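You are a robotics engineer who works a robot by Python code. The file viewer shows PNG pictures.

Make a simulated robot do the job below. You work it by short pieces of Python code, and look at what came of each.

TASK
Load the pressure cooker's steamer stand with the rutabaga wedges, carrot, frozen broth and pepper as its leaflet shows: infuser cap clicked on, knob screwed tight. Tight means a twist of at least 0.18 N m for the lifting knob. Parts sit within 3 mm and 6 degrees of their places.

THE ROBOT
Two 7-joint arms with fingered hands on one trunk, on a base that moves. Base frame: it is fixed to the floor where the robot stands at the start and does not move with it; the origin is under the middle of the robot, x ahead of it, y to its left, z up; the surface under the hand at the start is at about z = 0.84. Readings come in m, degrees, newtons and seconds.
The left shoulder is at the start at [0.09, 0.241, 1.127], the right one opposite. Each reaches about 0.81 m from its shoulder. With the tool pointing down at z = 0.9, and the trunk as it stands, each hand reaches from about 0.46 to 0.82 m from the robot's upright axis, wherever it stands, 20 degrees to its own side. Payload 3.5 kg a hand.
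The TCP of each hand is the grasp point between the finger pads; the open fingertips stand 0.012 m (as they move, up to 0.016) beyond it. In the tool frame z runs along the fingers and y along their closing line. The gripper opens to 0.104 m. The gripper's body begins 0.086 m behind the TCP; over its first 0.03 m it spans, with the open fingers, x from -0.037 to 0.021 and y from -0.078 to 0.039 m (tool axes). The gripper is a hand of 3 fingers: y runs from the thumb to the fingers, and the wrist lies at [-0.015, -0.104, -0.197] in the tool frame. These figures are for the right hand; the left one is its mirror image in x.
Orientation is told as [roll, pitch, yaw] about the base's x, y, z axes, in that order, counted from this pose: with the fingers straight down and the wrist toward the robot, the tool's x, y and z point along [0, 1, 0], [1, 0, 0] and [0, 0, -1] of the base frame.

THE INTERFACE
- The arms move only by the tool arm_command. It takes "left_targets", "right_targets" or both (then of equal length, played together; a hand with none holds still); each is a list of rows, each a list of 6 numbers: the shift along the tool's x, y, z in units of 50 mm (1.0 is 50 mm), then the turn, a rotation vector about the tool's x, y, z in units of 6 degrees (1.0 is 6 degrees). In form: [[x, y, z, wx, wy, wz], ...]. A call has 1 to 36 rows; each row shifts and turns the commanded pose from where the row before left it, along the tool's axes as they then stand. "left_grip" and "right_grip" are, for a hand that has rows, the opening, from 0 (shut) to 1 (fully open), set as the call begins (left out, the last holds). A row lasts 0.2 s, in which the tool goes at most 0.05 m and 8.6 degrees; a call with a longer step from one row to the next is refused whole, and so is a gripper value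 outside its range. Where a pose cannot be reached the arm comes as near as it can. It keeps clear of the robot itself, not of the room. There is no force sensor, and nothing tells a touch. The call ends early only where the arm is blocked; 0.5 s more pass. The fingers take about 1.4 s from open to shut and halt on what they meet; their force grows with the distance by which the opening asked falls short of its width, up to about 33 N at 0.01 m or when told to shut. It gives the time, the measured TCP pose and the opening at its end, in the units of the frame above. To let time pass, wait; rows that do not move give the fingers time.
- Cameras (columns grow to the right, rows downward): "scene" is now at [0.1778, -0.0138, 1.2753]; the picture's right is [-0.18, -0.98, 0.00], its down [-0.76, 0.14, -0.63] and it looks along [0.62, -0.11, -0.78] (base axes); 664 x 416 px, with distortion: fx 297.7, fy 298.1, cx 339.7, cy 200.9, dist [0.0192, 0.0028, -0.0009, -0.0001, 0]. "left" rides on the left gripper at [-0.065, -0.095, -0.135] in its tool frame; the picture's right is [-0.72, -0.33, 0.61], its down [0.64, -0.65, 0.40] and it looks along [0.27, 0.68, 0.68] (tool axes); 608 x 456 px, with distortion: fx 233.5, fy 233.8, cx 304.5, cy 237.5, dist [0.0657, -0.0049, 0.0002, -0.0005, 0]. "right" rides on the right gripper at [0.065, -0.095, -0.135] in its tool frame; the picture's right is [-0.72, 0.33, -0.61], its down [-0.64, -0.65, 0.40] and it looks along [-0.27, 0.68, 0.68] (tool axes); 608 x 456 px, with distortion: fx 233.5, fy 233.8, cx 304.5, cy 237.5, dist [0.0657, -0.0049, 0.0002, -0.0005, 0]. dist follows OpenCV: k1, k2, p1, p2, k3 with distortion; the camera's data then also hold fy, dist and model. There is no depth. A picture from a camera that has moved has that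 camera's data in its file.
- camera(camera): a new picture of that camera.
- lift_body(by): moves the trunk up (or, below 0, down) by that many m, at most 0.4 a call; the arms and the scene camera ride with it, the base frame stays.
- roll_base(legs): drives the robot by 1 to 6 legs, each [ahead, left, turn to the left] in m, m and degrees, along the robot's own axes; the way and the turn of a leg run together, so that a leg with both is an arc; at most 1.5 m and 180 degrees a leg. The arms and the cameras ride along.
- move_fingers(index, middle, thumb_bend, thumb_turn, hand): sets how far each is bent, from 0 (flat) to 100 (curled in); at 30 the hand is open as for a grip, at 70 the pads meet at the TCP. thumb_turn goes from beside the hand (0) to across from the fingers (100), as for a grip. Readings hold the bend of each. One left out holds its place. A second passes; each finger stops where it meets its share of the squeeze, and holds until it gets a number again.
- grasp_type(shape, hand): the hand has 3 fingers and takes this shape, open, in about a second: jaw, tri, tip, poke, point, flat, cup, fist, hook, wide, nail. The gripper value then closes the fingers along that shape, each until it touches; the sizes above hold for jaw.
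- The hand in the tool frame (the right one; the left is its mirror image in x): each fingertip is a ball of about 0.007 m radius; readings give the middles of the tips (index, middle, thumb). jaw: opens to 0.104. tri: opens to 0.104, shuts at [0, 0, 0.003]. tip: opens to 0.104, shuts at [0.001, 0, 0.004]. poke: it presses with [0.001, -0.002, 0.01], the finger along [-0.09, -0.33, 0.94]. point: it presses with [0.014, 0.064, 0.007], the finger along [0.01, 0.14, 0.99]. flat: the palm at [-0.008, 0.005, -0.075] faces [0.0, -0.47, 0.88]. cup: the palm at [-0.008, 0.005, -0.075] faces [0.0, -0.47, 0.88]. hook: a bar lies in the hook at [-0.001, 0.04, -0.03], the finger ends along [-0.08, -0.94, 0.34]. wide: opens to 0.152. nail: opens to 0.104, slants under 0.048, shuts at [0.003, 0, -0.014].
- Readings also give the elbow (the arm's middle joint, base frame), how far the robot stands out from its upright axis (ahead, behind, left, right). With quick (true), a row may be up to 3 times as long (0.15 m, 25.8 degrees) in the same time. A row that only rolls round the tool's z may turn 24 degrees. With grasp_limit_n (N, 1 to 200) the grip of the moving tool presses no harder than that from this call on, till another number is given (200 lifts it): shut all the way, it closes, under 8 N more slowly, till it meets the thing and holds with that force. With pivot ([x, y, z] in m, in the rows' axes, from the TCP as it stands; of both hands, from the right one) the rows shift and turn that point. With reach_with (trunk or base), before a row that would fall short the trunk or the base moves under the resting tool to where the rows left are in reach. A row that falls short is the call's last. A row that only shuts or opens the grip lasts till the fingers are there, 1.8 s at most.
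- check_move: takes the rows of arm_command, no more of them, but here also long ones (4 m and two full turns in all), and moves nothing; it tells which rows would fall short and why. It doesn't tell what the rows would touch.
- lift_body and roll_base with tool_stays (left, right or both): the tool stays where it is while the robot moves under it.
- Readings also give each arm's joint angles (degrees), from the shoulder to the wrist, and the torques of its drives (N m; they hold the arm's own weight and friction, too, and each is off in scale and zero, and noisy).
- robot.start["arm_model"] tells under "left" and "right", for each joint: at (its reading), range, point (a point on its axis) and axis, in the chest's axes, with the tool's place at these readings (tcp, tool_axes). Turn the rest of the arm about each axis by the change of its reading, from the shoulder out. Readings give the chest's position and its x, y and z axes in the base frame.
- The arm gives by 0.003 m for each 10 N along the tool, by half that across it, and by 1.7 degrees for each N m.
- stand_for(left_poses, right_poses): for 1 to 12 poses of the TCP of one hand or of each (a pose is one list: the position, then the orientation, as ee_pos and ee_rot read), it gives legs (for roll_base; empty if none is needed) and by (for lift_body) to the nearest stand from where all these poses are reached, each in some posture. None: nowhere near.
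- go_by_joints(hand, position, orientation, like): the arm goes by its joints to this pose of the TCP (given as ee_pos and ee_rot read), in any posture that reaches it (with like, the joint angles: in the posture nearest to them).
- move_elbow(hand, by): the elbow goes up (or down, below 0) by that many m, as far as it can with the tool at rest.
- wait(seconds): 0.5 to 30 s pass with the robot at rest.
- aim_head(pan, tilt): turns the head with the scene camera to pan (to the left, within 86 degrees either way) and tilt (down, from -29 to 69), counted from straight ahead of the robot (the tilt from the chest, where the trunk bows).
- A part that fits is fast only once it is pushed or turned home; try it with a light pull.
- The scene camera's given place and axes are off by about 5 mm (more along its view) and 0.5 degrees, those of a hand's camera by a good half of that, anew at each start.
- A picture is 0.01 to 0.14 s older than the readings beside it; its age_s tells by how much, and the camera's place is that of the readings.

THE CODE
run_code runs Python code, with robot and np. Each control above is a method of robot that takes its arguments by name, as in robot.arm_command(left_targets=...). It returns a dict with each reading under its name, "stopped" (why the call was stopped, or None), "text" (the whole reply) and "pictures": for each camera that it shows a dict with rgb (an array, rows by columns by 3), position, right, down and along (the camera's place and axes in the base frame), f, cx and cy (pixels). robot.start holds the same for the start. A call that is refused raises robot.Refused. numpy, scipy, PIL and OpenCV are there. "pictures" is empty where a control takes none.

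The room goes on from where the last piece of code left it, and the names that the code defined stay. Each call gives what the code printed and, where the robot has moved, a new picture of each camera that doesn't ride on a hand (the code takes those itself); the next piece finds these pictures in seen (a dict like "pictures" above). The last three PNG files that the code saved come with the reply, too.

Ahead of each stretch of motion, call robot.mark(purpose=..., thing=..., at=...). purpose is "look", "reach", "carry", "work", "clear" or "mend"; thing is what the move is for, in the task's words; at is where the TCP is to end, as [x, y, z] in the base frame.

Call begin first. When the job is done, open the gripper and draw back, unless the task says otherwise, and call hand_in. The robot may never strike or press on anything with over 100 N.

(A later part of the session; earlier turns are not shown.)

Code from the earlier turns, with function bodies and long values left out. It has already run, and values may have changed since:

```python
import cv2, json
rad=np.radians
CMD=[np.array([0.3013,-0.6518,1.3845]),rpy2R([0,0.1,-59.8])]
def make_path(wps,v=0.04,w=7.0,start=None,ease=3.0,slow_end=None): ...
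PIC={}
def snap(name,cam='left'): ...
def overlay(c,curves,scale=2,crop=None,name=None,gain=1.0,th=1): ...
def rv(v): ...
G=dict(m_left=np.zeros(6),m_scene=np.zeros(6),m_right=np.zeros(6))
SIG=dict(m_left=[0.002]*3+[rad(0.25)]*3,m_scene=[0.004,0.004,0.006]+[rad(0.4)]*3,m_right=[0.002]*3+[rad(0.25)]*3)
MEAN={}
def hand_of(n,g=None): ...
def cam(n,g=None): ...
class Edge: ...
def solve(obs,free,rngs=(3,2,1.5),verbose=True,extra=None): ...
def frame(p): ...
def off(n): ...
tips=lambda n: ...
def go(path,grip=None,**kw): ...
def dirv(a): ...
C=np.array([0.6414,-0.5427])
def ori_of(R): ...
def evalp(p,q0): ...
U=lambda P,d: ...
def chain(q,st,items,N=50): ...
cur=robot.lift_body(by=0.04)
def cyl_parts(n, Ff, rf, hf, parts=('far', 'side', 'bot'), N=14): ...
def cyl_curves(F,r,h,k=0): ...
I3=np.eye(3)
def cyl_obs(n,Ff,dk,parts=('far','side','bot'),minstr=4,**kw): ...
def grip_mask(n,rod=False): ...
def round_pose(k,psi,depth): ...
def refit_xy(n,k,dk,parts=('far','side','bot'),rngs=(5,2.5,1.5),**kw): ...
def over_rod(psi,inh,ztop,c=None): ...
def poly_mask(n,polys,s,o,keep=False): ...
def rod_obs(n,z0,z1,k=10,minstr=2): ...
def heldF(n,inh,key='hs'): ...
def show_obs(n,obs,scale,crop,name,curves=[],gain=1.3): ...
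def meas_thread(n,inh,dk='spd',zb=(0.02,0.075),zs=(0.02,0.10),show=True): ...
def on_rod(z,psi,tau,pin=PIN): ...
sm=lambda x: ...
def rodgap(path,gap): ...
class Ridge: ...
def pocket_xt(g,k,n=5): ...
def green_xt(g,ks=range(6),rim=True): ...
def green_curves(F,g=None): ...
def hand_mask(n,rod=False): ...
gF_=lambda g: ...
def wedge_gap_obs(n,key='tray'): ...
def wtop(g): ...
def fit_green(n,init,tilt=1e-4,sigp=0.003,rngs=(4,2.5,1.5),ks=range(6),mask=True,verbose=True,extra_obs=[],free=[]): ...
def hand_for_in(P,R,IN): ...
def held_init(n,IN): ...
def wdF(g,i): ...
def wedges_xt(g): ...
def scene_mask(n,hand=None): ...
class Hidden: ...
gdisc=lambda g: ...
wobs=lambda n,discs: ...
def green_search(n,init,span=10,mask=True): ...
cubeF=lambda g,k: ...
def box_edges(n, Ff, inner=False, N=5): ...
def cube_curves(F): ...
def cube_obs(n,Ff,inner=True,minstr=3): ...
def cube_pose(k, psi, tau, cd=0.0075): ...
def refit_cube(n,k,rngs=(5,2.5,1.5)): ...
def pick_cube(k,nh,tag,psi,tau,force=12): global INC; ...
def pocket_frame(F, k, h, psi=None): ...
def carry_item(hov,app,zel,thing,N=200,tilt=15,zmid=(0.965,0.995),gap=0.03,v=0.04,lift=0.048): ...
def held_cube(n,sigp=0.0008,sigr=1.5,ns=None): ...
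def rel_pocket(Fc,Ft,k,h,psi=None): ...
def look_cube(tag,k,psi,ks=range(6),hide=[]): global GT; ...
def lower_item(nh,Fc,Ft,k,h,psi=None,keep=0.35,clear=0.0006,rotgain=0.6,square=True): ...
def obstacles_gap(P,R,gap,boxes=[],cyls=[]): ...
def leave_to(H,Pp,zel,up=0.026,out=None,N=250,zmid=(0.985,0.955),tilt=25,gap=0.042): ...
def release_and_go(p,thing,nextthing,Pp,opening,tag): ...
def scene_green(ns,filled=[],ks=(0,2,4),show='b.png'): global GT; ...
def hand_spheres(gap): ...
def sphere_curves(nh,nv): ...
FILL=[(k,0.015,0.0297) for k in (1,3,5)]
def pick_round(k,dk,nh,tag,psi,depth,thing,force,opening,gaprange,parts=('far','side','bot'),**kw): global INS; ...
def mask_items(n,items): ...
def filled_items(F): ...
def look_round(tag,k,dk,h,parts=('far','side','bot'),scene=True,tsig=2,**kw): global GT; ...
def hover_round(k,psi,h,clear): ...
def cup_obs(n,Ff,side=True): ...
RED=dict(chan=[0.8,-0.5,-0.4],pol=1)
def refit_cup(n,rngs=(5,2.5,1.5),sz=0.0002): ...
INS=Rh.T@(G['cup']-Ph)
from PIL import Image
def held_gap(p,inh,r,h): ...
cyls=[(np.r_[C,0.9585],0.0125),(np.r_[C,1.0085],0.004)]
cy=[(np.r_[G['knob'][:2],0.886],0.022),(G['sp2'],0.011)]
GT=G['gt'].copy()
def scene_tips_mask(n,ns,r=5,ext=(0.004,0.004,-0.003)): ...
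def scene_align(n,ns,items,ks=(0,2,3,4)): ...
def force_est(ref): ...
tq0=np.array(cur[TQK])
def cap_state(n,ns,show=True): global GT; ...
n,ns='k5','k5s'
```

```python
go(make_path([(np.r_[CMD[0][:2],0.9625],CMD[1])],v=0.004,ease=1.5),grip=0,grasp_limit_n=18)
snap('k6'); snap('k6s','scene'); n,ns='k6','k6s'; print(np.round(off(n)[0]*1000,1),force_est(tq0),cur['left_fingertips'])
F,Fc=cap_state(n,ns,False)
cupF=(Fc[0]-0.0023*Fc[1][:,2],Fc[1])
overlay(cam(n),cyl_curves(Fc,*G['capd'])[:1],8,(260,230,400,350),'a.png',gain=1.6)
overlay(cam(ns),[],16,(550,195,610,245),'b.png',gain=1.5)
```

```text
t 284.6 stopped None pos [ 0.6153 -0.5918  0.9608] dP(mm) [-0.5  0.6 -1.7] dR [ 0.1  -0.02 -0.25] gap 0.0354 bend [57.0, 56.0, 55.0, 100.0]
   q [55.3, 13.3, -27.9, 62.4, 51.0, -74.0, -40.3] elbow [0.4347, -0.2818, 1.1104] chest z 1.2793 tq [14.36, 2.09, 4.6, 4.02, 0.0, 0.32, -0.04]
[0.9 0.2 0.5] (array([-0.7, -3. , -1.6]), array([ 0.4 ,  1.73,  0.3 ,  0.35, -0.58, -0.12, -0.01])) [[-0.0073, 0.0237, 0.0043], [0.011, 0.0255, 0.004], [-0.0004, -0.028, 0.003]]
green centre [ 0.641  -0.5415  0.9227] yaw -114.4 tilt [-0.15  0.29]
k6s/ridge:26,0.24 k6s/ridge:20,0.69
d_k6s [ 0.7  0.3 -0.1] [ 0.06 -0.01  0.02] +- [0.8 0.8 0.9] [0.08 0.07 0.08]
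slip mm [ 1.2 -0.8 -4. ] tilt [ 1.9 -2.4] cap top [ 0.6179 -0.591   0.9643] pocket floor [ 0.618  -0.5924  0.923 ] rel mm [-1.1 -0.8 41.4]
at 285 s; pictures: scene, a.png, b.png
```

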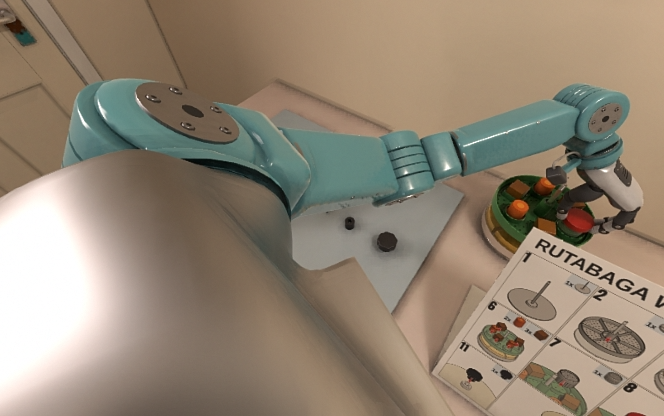

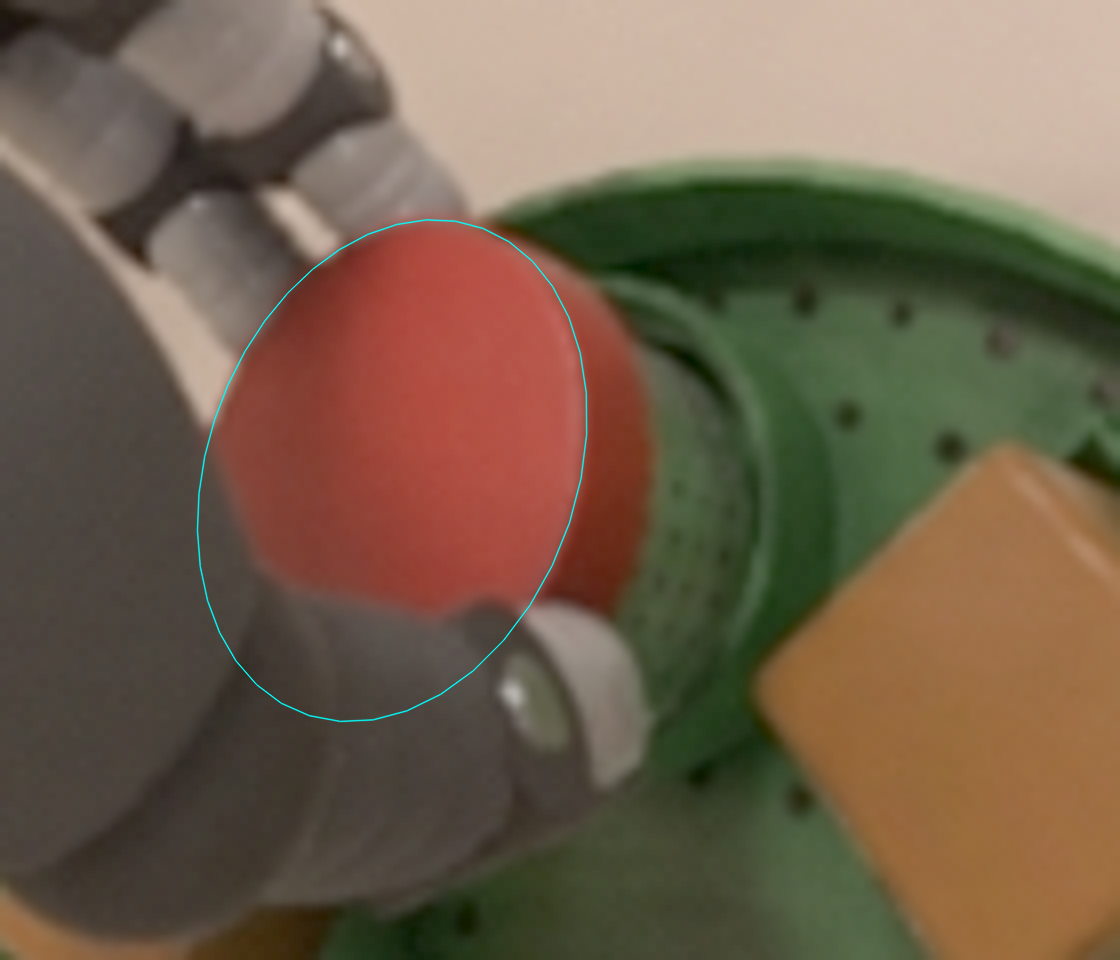

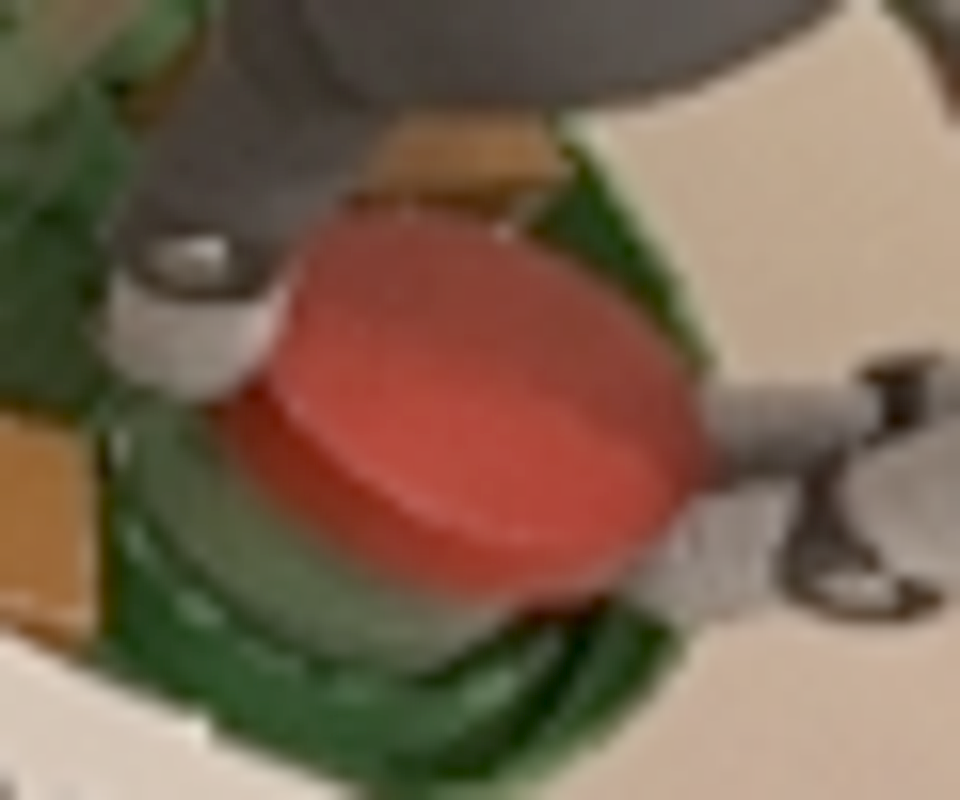

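```python
ims=[]
for n in ['k2','k3','k5','k6']:
    a=PIC[n]['rgb'][255:330,325:370].astype(np.float32).mean(2); a=np.clip((a-30)/(110-30),0,1)*255
    ims.append(cv2.resize(a,None,fx=9,fy=9,interpolation=cv2.INTER_CUBIC).clip(0,255).astype(np.uint8))
Image.fromarray(np.hstack(ims)).save('a.png')
ims=[]
for n in ['plr','k2','k6']:
    a=PIC[n]['rgb'][255:330,315:370].astype(np.float32); a=np.clip(a*1.9,0,255)
    ims.append(cv2.resize(a,None,fx=9,fy=9,interpolation=cv2.INTER_CUBIC).clip(0,255).astype(np.uint8))
Image.fromarray(np.hstack(ims)).save('b.png')
```

```text
at 285 s; pictures: a.png, b.png
```

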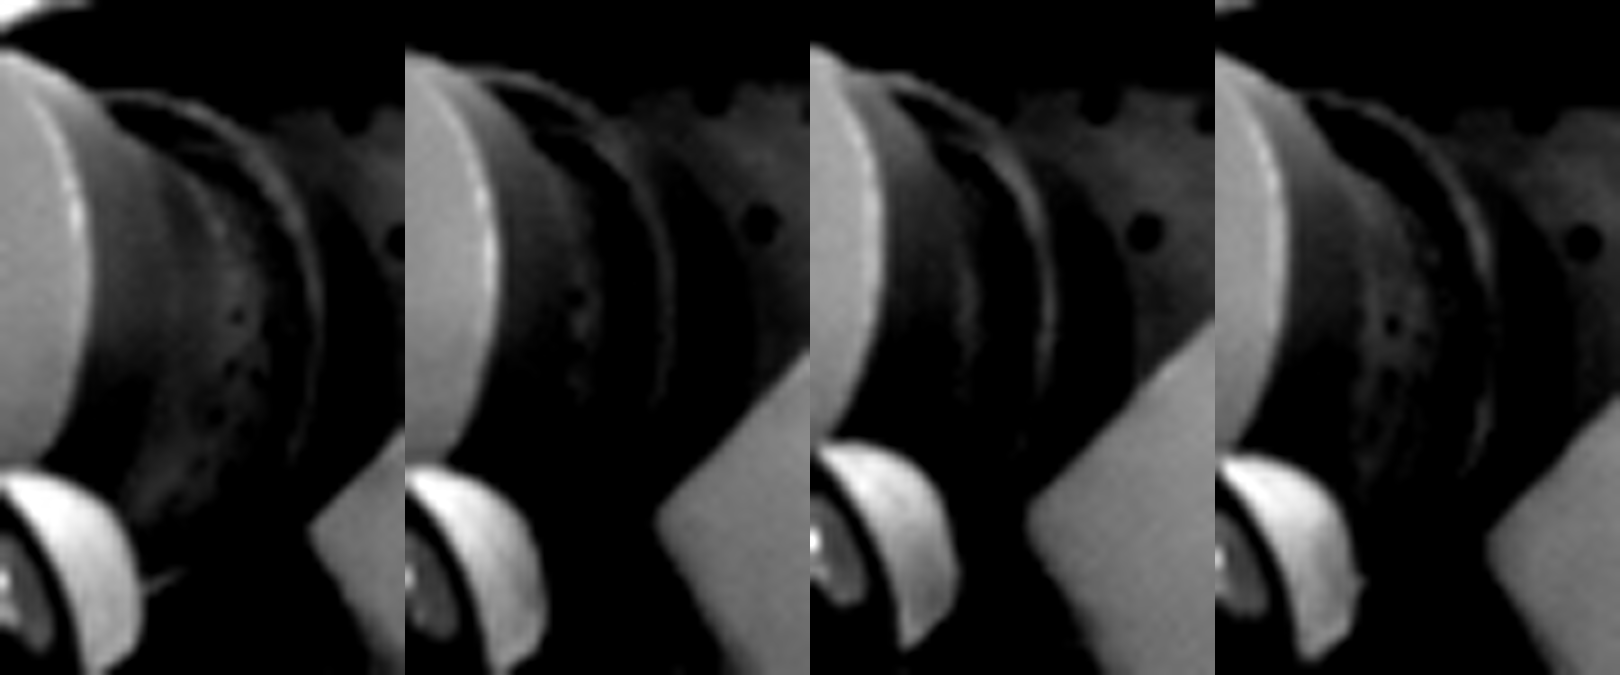

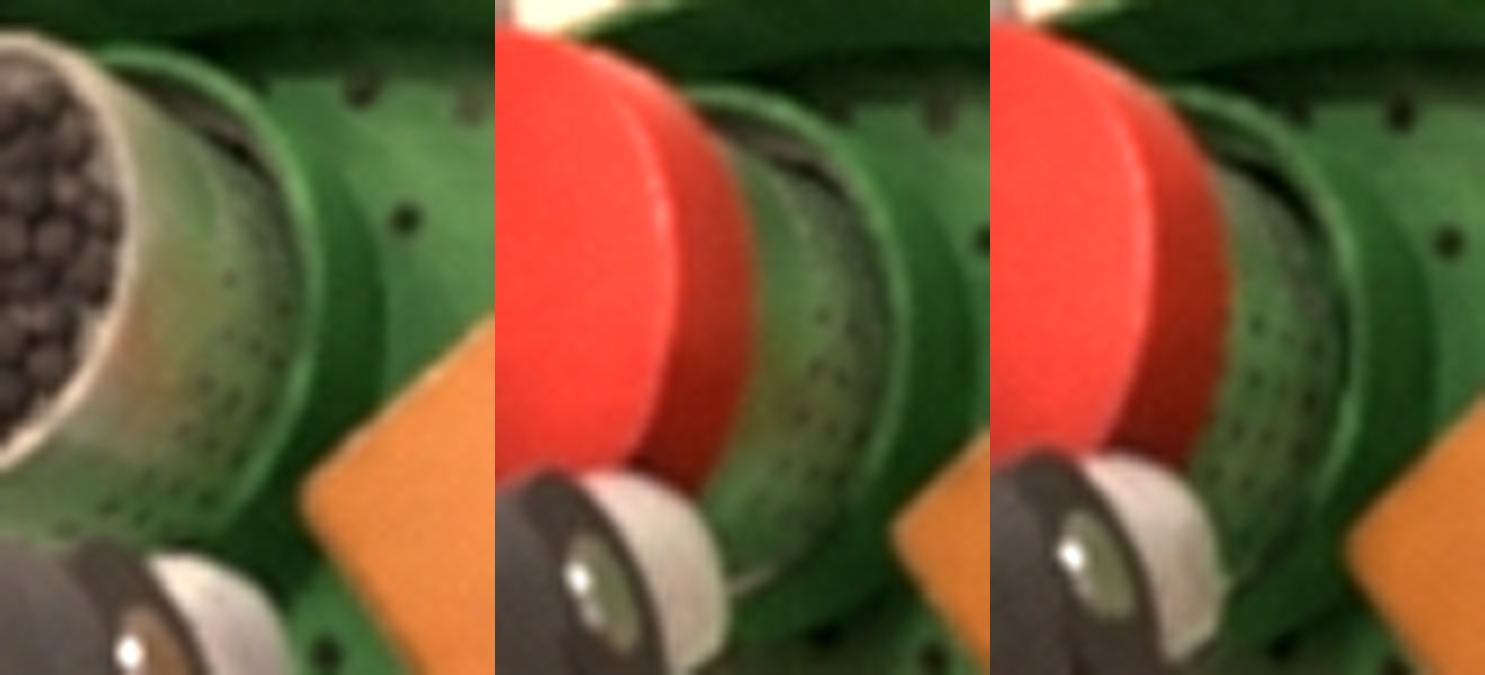

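```python
robot.mark(purpose='work',thing='infuser cap',at=list(map(float,CMD[0]+[0,0,0.009])))
Q=rv([rad(-0.5),rad(1.3),0])
go(make_path([(CMD[0]+[0,0,0.009],Q@CMD[1])],v=0.004,ease=1.5))
snap('k7'); snap('k7s','scene'); n,ns='k7','k7s'; print(np.round(off(n)[0]*1000,1),force_est(tq0),cur['left_fingertips'])
F,Fc=cap_state(n,ns,False)
overlay(cam(n),cyl_curves(Fc,*G['capd'])[:1],8,(260,230,400,350),'a.png',gain=1.6)
overlay(cam(ns),[],16,(550,195,610,245),'b.png',gain=1.5)
```

```text
t 286.4 stopped None pos [ 0.6164 -0.5921  0.9703] dP(mm) [ 0.6  0.3 -1.2] dR [ 0.2  -0.12  0.05] gap 0.0357 bend [57.0, 56.0, 55.0, 100.0]
   q [56.3, 13.3, -27.2, 61.7, 52.1, -75.3, -40.2] elbow [0.4328, -0.2838, 1.1169] chest z 1.2794 tq [13.66, 0.56, 3.58, 4.24, 0.36, 0.5, 0.08]
[ 0.2 -0.1  0.9] (array([ 0.5, -0.4,  0.1]), array([-0.3 ,  0.2 , -0.72,  0.57, -0.22,  0.06,  0.11])) [[-0.0061, 0.0236, 0.0038], [0.0096, 0.0252, 0.0046], [0.0008, -0.0288, 0.0029]]
green centre [ 0.6409 -0.5415  0.9232] yaw -113.8 tilt [-0.4   0.12]
k7s/ridge:35,0.31 k7s/ridge:19,0.61
d_k7s [ 0.6  0.2 -0. ] [0.02 0.01 0.04] +- [0.8 0.8 0.9] [0.08 0.07 0.08]
slip mm [ 1.3 -1.6 -3.6] tilt [ 1.1 -4. ] cap top [ 0.6188 -0.5899  0.9725] pocket floor [ 0.6183 -0.5927  0.9236] rel mm [-2.3 -0.6 48.9]
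at 286 s; pictures: scene, a.png, b.png
```

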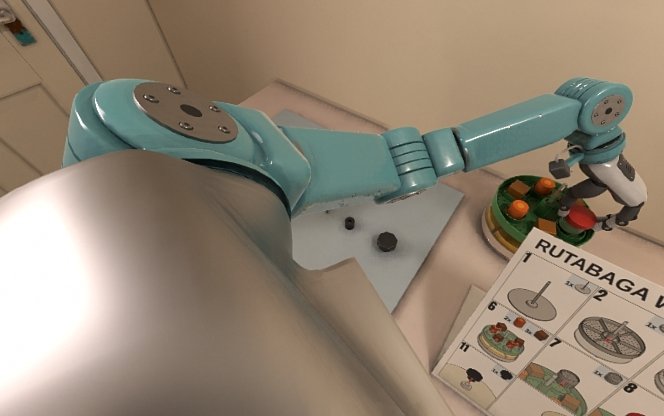

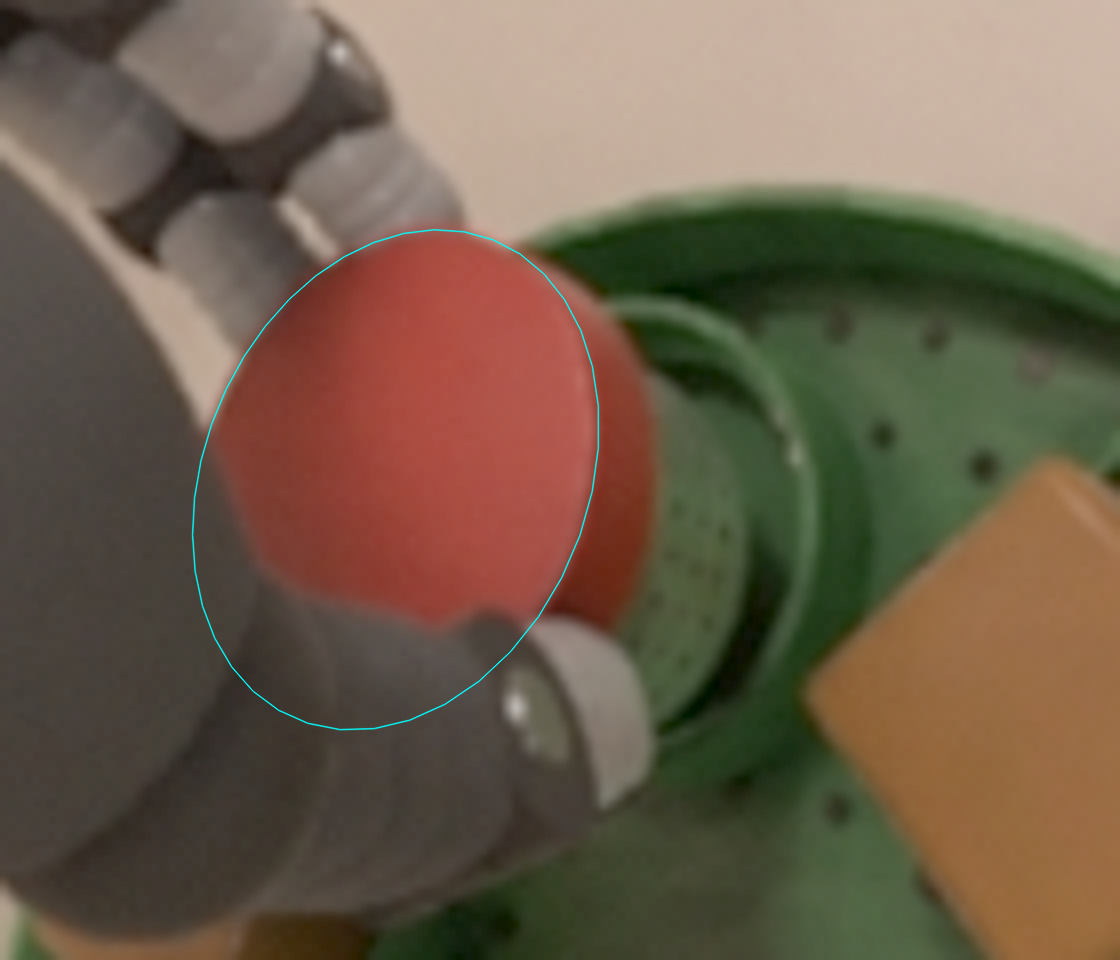

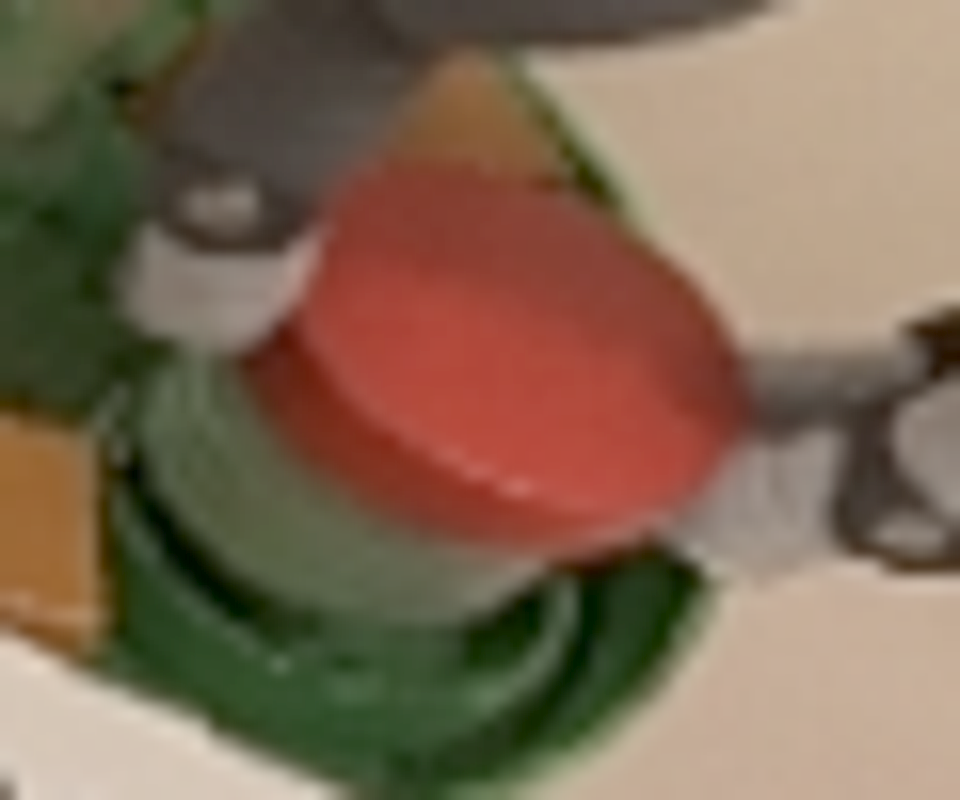

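```python
n,ns='k7','k7s'; Fh=heldF(n,INS)
G['cd']=np.array([0.003,0,0,0,0.]); SIG['cd']=[0.005,0.0005,0.0005,rad(3),rad(3)]; MEAN['cd']=np.array([0.003,0,0,0,0.])
def cupF_(g):
    P,R=Fh(g); c=g['cd']; return P-c[0]*R[:,2]+[c[1],c[2],0],rv([c[3],c[4],0])@R
scene_tips_mask(n,ns); grip_mask(n,rod=True)
def cupbot(n_):
    f=cyl_parts(n_,cupF_,lambda g:g['cupd'][0],lambda g:g['cupd'][1],('bot',),N=22); return Edge(n_,f,name='cupbot',minstr=2.5,sig=0.4)
oc=cyl_obs(n,Fh,'capd',**RED)+cyl_obs(ns,Fh,'capd',**RED)+[cupbot(n),cupbot(ns)]
solve(oc,['hs','cd'],rngs=(3,2,1.5),verbose=True); Fc=Fh(G); Fu=cupF_(G)
print('cap top to cup top mm %.1f'%(G['cd'][0]*1000),'cap tilt',np.degrees(G['hs'][3:]).round(1),'rel tilt',np.degrees(G['cd'][3:]).round(1))
print('cup bottom vs pocket',np.round((Fu[0]-0.032*Fu[1][:,2]-pocket_frame(F,0,0)[0])*1000,1))
show_obs(n,oc,8,(260,230,400,350),'a.png',cyl_curves(Fc,*G['capd'])+cyl_curves(Fu,*G['cupd'])[1:],gain=1.6)
show_obs(ns,oc,16,(550,195,610,245),'b.png',cyl_curves(Fc,*G['capd'])+cyl_curves(Fu,*G['cupd'])[1:],gain=1.5)
ims=[]
for n_ in ['ph','k3','k4','k5','k6','k7']:
    a=PIC[n_]['rgb'][260:320,328:358].astype(np.float32)[...,1]; lo,hi=np.percentile(a[20:45,10:22],[1,99]); a=np.clip((a-lo+8)/(hi-lo+16),0,1)*255
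    ims.append(cv2.resize(a,None,fx=9,fy=9,interpolation=cv2.INTER_CUBIC).clip(0,255).astype(np.uint8))
Image.fromarray(np.hstack(ims)).save('c.png')
```

```text
k7/capd:18,0.20 k7s/capd:18,0.17 k7/cupbot:9,0.18 k7s/cupbot:14,0.17
hs [ 0.0013 -0.0016 -0.0037  0.0162 -0.0708] +- [0.0002 0.0003 0.0004 0.015  0.0163]
cd [ 0.0003  0.0001  0.0001 -0.021   0.005 ] +- [0.0006 0.0005 0.0005 0.0248 0.0222]
cap top to cup top mm 0.3 cap tilt [ 0.9 -4.1] rel tilt [-1.2  0.3]
cup bottom vs pocket [ 2.7  2.7 16.7]
at 286 s; pictures: a.png, b.png, c.png
```

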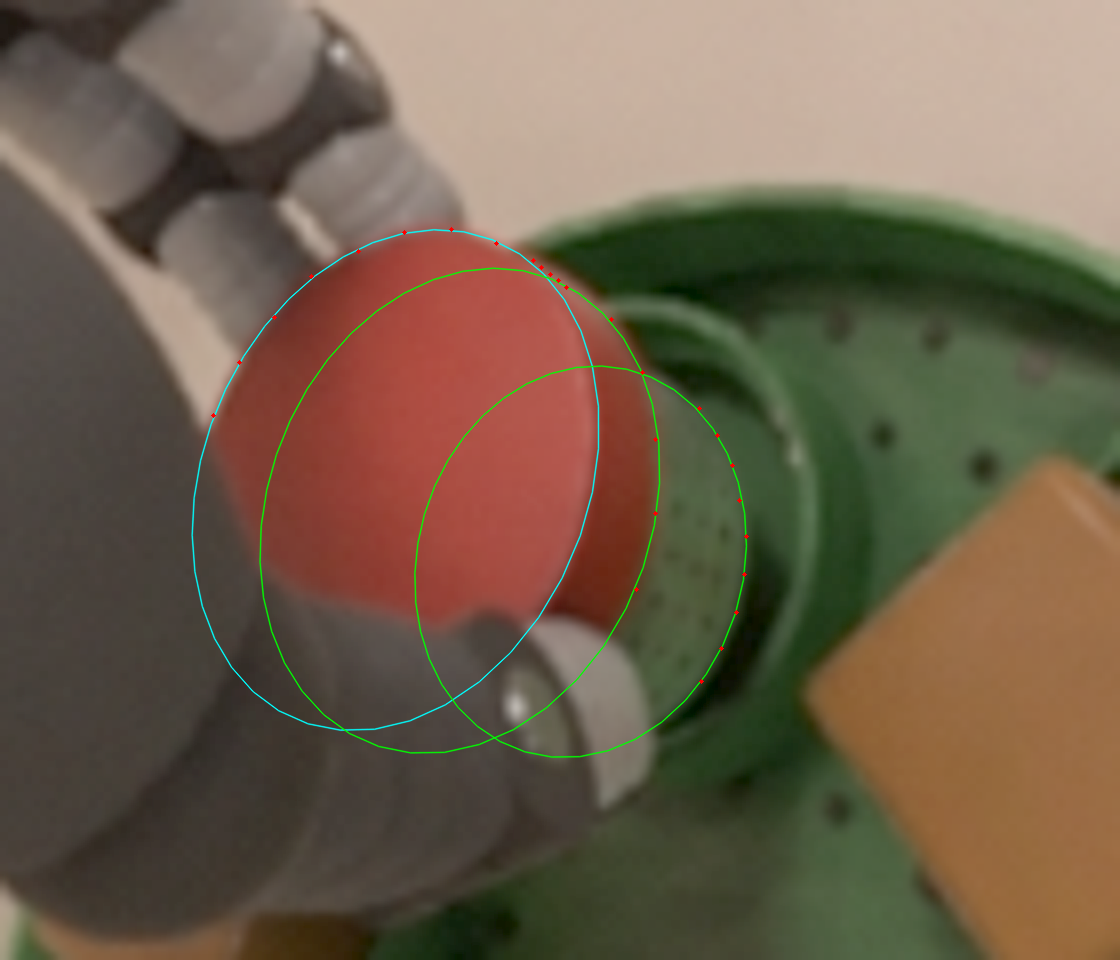

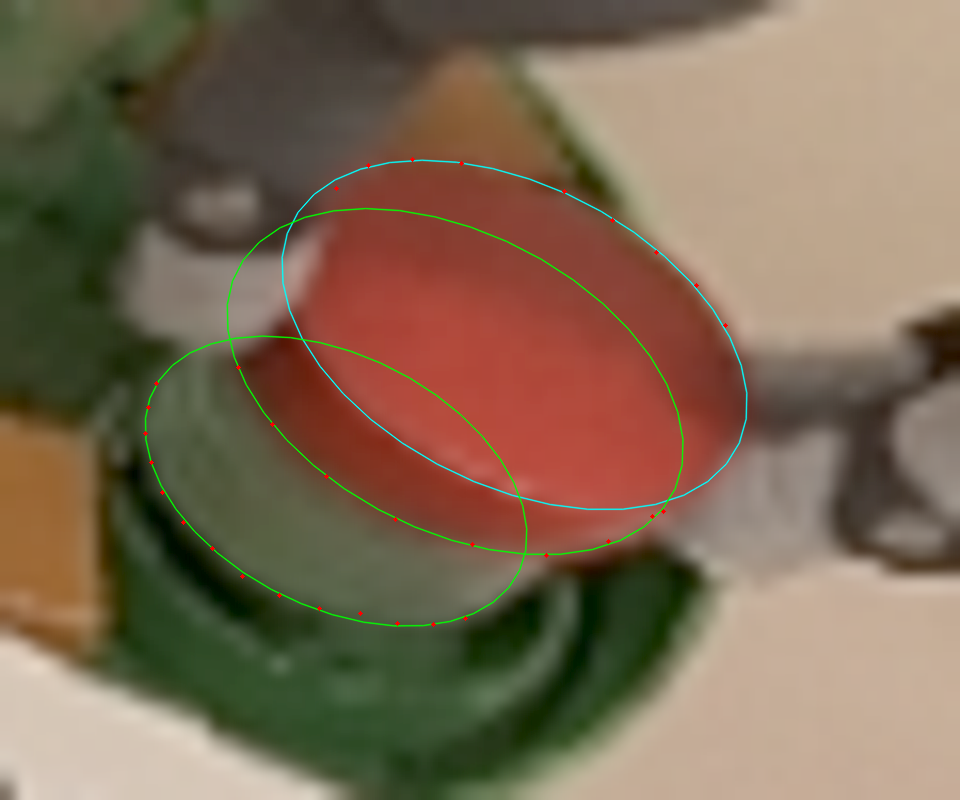

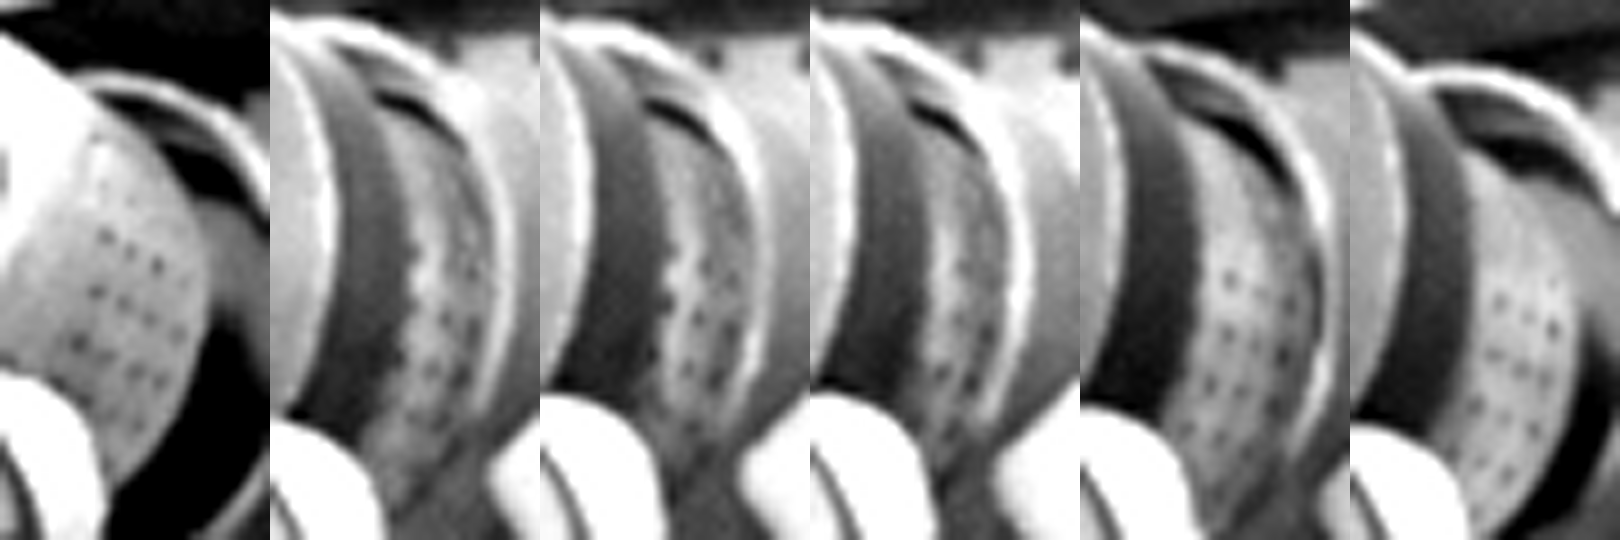

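```python
n='k7'; Ph,Rh=hand_of(n); o=off(n)[0]
axc=Fc[1][:,2]*0.6+Fu[1][:,2]*0.4; axc/=np.linalg.norm(axc)
bot=Fu[0]-0.032*Fu[1][:,2]-0.0017*axc
Q=rv(np.cross(axc,rv([rad(-0.4),rad(-0.1),0])[:,2])); Rn=Q@CMD[1]
Fg=frame(np.r_[0.6410,-0.5416,0.9230,rad(-114.1),rad(-0.4),0]); 
def at_(az,h):  # commanded TCP for the cup's bottom at azimuth az and height h over the floor
    return np.r_[Fg[0][:2]+G['gs'][0]*dirv(az)[:2],0.9233+h]+Q@(Ph-bot)+[0.0005,0.0001,0.0003]
wps=[(at_(-114.1,0.0125),Rn),(at_(-113.5,0.006),Rn),(at_(-107.0,0.004),Rn),(at_(-109.9,0.0003),Rn)]
print(np.round([(w_[0]-CMD[0])*1000 for w_ in wps],1))
for w_ in wps: print(obstacles_gap(*w_,0.036,[pocket_frame(Fg,k,h) for k,a,h in FILL if k%2],cyls))
robot.mark(purpose='carry',thing='pepper infuser',at=list(map(float,wps[-1][0])))
go(make_path(wps,v=0.0035,w=3,ease=1.5))
snap('k8'); snap('k8s','scene'); n,ns='k8','k8s'; print(np.round(off(n)[0]*1000,1),force_est(tq0))
GT[3]=rad(-110.5); G['hs'][3:]=0
F,Fc=cap_state(n,ns)
```

```text
[[ -0.5  -2.   -3. ]
 [  0.1  -2.2  -9.5]
 [  6.   -4.4 -11.5]
 [  3.3  -3.5 -15.2]]
[33.8 65.3 12.1 17.7 16.2]
[31.8 62.9  9.6 14.8 15.6]
[25.3 61.9 14.8 11.5 11.5]
[28.  61.2 10.6 11.6 13.3]
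t 289.3 stopped None pos [ 0.6197 -0.5952  0.9533] dP(mm) [ 0.5  0.7 -3. ] dR [ 0.14 -0.26  0.02] gap 0.0368 bend [57.0, 57.0, 55.0, 100.0]
   q [58.1, 11.5, -25.9, 52.9, 54.9, -73.6, -44.7] elbow [0.4337, -0.2949, 1.1227] chest z 1.2794 tq [12.84, 0.01, 3.19, 3.48, 0.5, 0.25, 0.0]
[ 0.1 -0.5  1.2] (array([1. , 0.3, 1.8]), array([-1.12, -0.35, -1.11, -0.19, -0.08, -0.19,  0.03]))
green centre [ 0.6409 -0.5418  0.9233] yaw -109.9 tilt [ 0.55 -1.04]
k8s/ridge:32,0.26 k8s/ridge:19,0.52
d_k8s [ 0.5  0.3 -0. ] [ 0.04 -0.01  0.04] +- [0.8 0.8 0.9] [0.08 0.07 0.08]
slip mm [ 0.  -1.7 -4.8] tilt [ 1.6 -3.5] cap top [ 0.621  -0.5929  0.9579] pocket floor [ 0.6219 -0.5944  0.9224] rel mm [-1.7 -0.8 35.5]
at 289 s; pictures: scene, a.png, b.png
```

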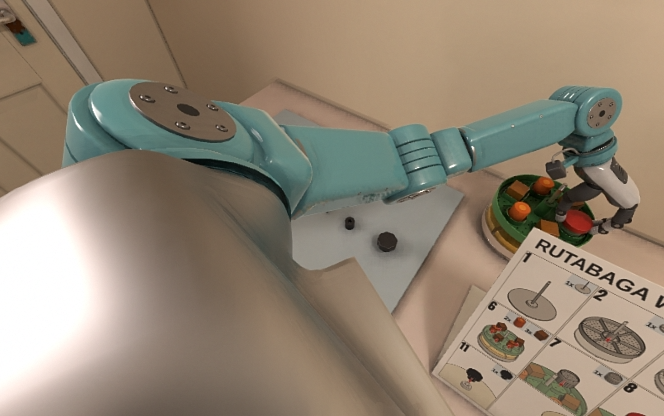

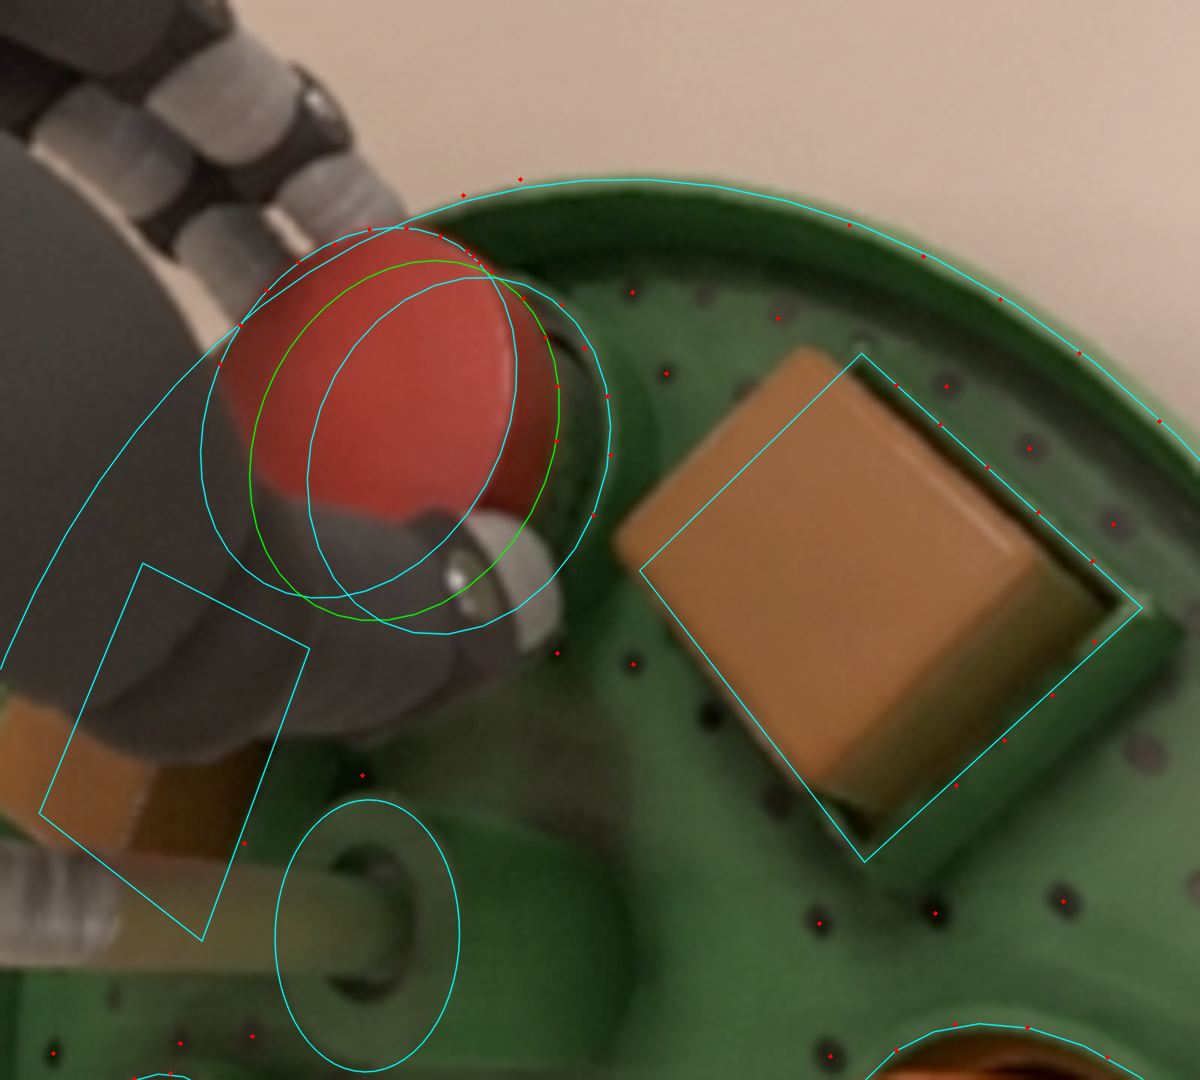

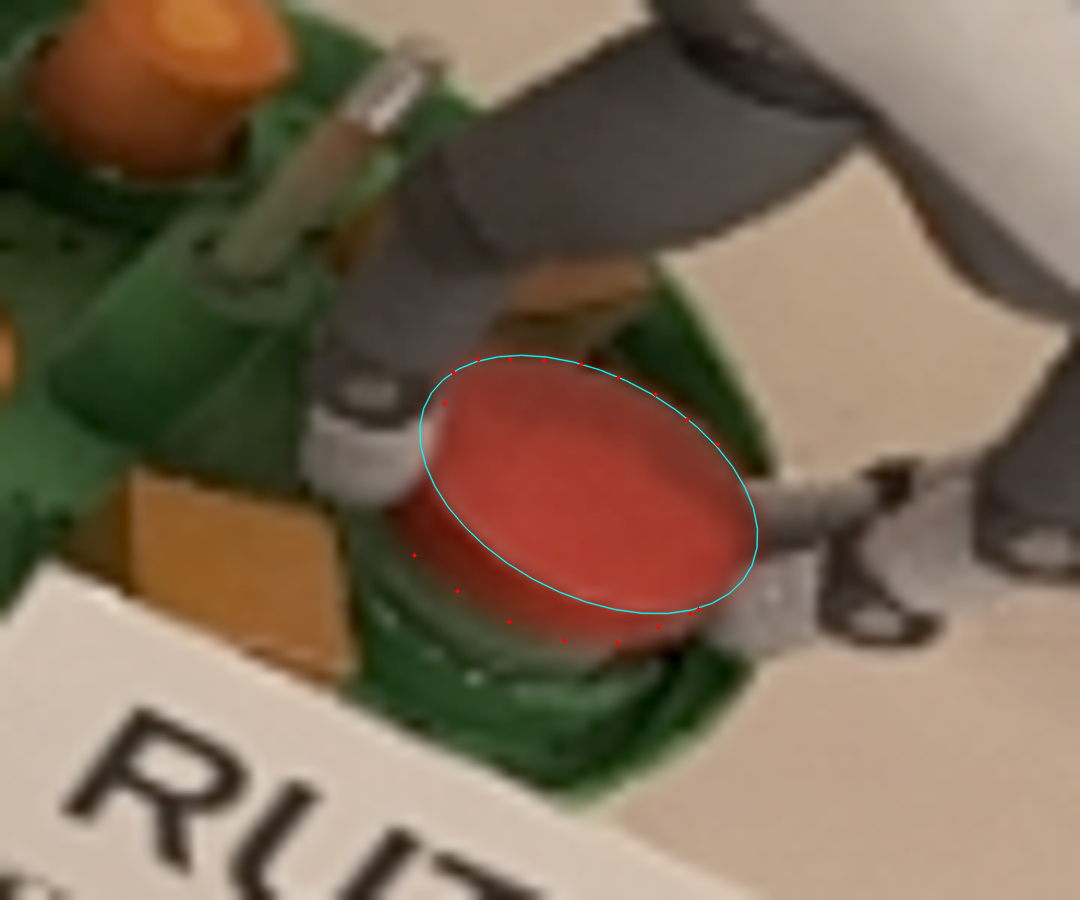

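```python
FILL[-1]=(0,0.023,0.0345); GT=np.r_[C,0.9225,rad(-109.9),rad(-0.4),rad(-0.2)]; F=frame(GT)
boxes=[pocket_frame(F,k,h) for k,a,h in FILL if k%2]
Pp,Rp=round_pose('sp2',-90,0.004); H=(Pp+[0,0,0.03],Rp)
p=leave_to(H,Pp,1.11,up=0.024,out=[np.array([-0.021,0.036,0.040]),np.array([-0.04,0.12,0.041])],zmid=(0.985,0.95),gap=0.056,tilt=15)
gp=np.array([obstacles_gap(P,R,0.056,boxes,cy[:1]+[(pocket_frame(F,k,h)[0],a) for k,a,h in FILL if k%2==0]) for P,R in p]); print(gp.min(0))
assert gp.min()>3
release_and_go(p,'pepper infuser','second spacer',Pp,0.53,'k8')
n='s2h'; snap(n); snap('s2hs','scene'); grip_mask(n); refit_xy(n,'sp2','spd')
overlay(cam(n),cyl_curves((G['sp2'],I3),*G['spd'])+tips(n),4,(200,100,520,400),'a.png',gain=1.3)
overlay(cam('k8r'),[],7,(250,220,410,360),'b.png',gain=1.3)
scene_green('s2hs',FILL,ks=(0,2,3,4),show='c.png')
```

```text
cost 16.9 rows 15 [-26.  40.  31. 116.  80. -80. -61.] m25 step 13 leaf 0.135 Ez 1.066 [0 0 0 0 0 0 0 0 0 0]
rod gap [ 12  12  28  35  35  58  91 127 164 200] z [0.963 0.983 0.995 0.997 0.997 0.996 0.992 0.985 0.974 0.96  0.945 0.927 0.911 0.901 0.898]
reach 15 rows end [-26.  40.  31. 116.  80. -80. -61.] margin 25 (j4) err 0.000 arm-leaflet 0.135 hand-leaflet 0.111 elbow zmin 1.07 elbow r 0.41 min|j6| 74
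[35.9 52.7  9.2 21.2 30.  59.   3.3]
t 291.0 stopped None pos [ 0.6197 -0.5952  0.9533] dP(mm) [ 0.5  0.7 -3. ] dR [ 0.24 -0.06 -0.09] gap 0.0549 bend [48.0, 49.0, 49.0, 100.0]
   q [58.1, 11.5, -25.9, 52.9, 55.0, -73.6, -44.7] elbow [0.4337, -0.2949, 1.1227] chest z 1.2794 tq [13.96, -0.33, 3.35, 3.52, 0.55, 0.33, 0.03]
t 294.4 stopped None pos [ 0.4699 -0.1951  0.8972] dP(mm) [-0.2  0.2 -0.7] dR [-0.1  0.  -0.1] gap 0.0549 bend [48.0, 49.0, 49.0, 100.0]
   q [-25.5, 38.8, 30.5, 115.8, 79.5, -80.9, -61.7] elbow [0.2286, 0.0246, 1.07] chest z 1.2792 tq [1.01, 7.18, 4.6, 2.76, 0.56, 0.09, 0.06]
sp2 shift mm [ 0.5 -0.2  0. ] n 33 rms 0.40
green yaw -109.9 tilt [-0.2 -0.8] [ 0.6413 -0.5427  0.9223]
at 294 s; pictures: scene, a.png, b.png, c.png
```

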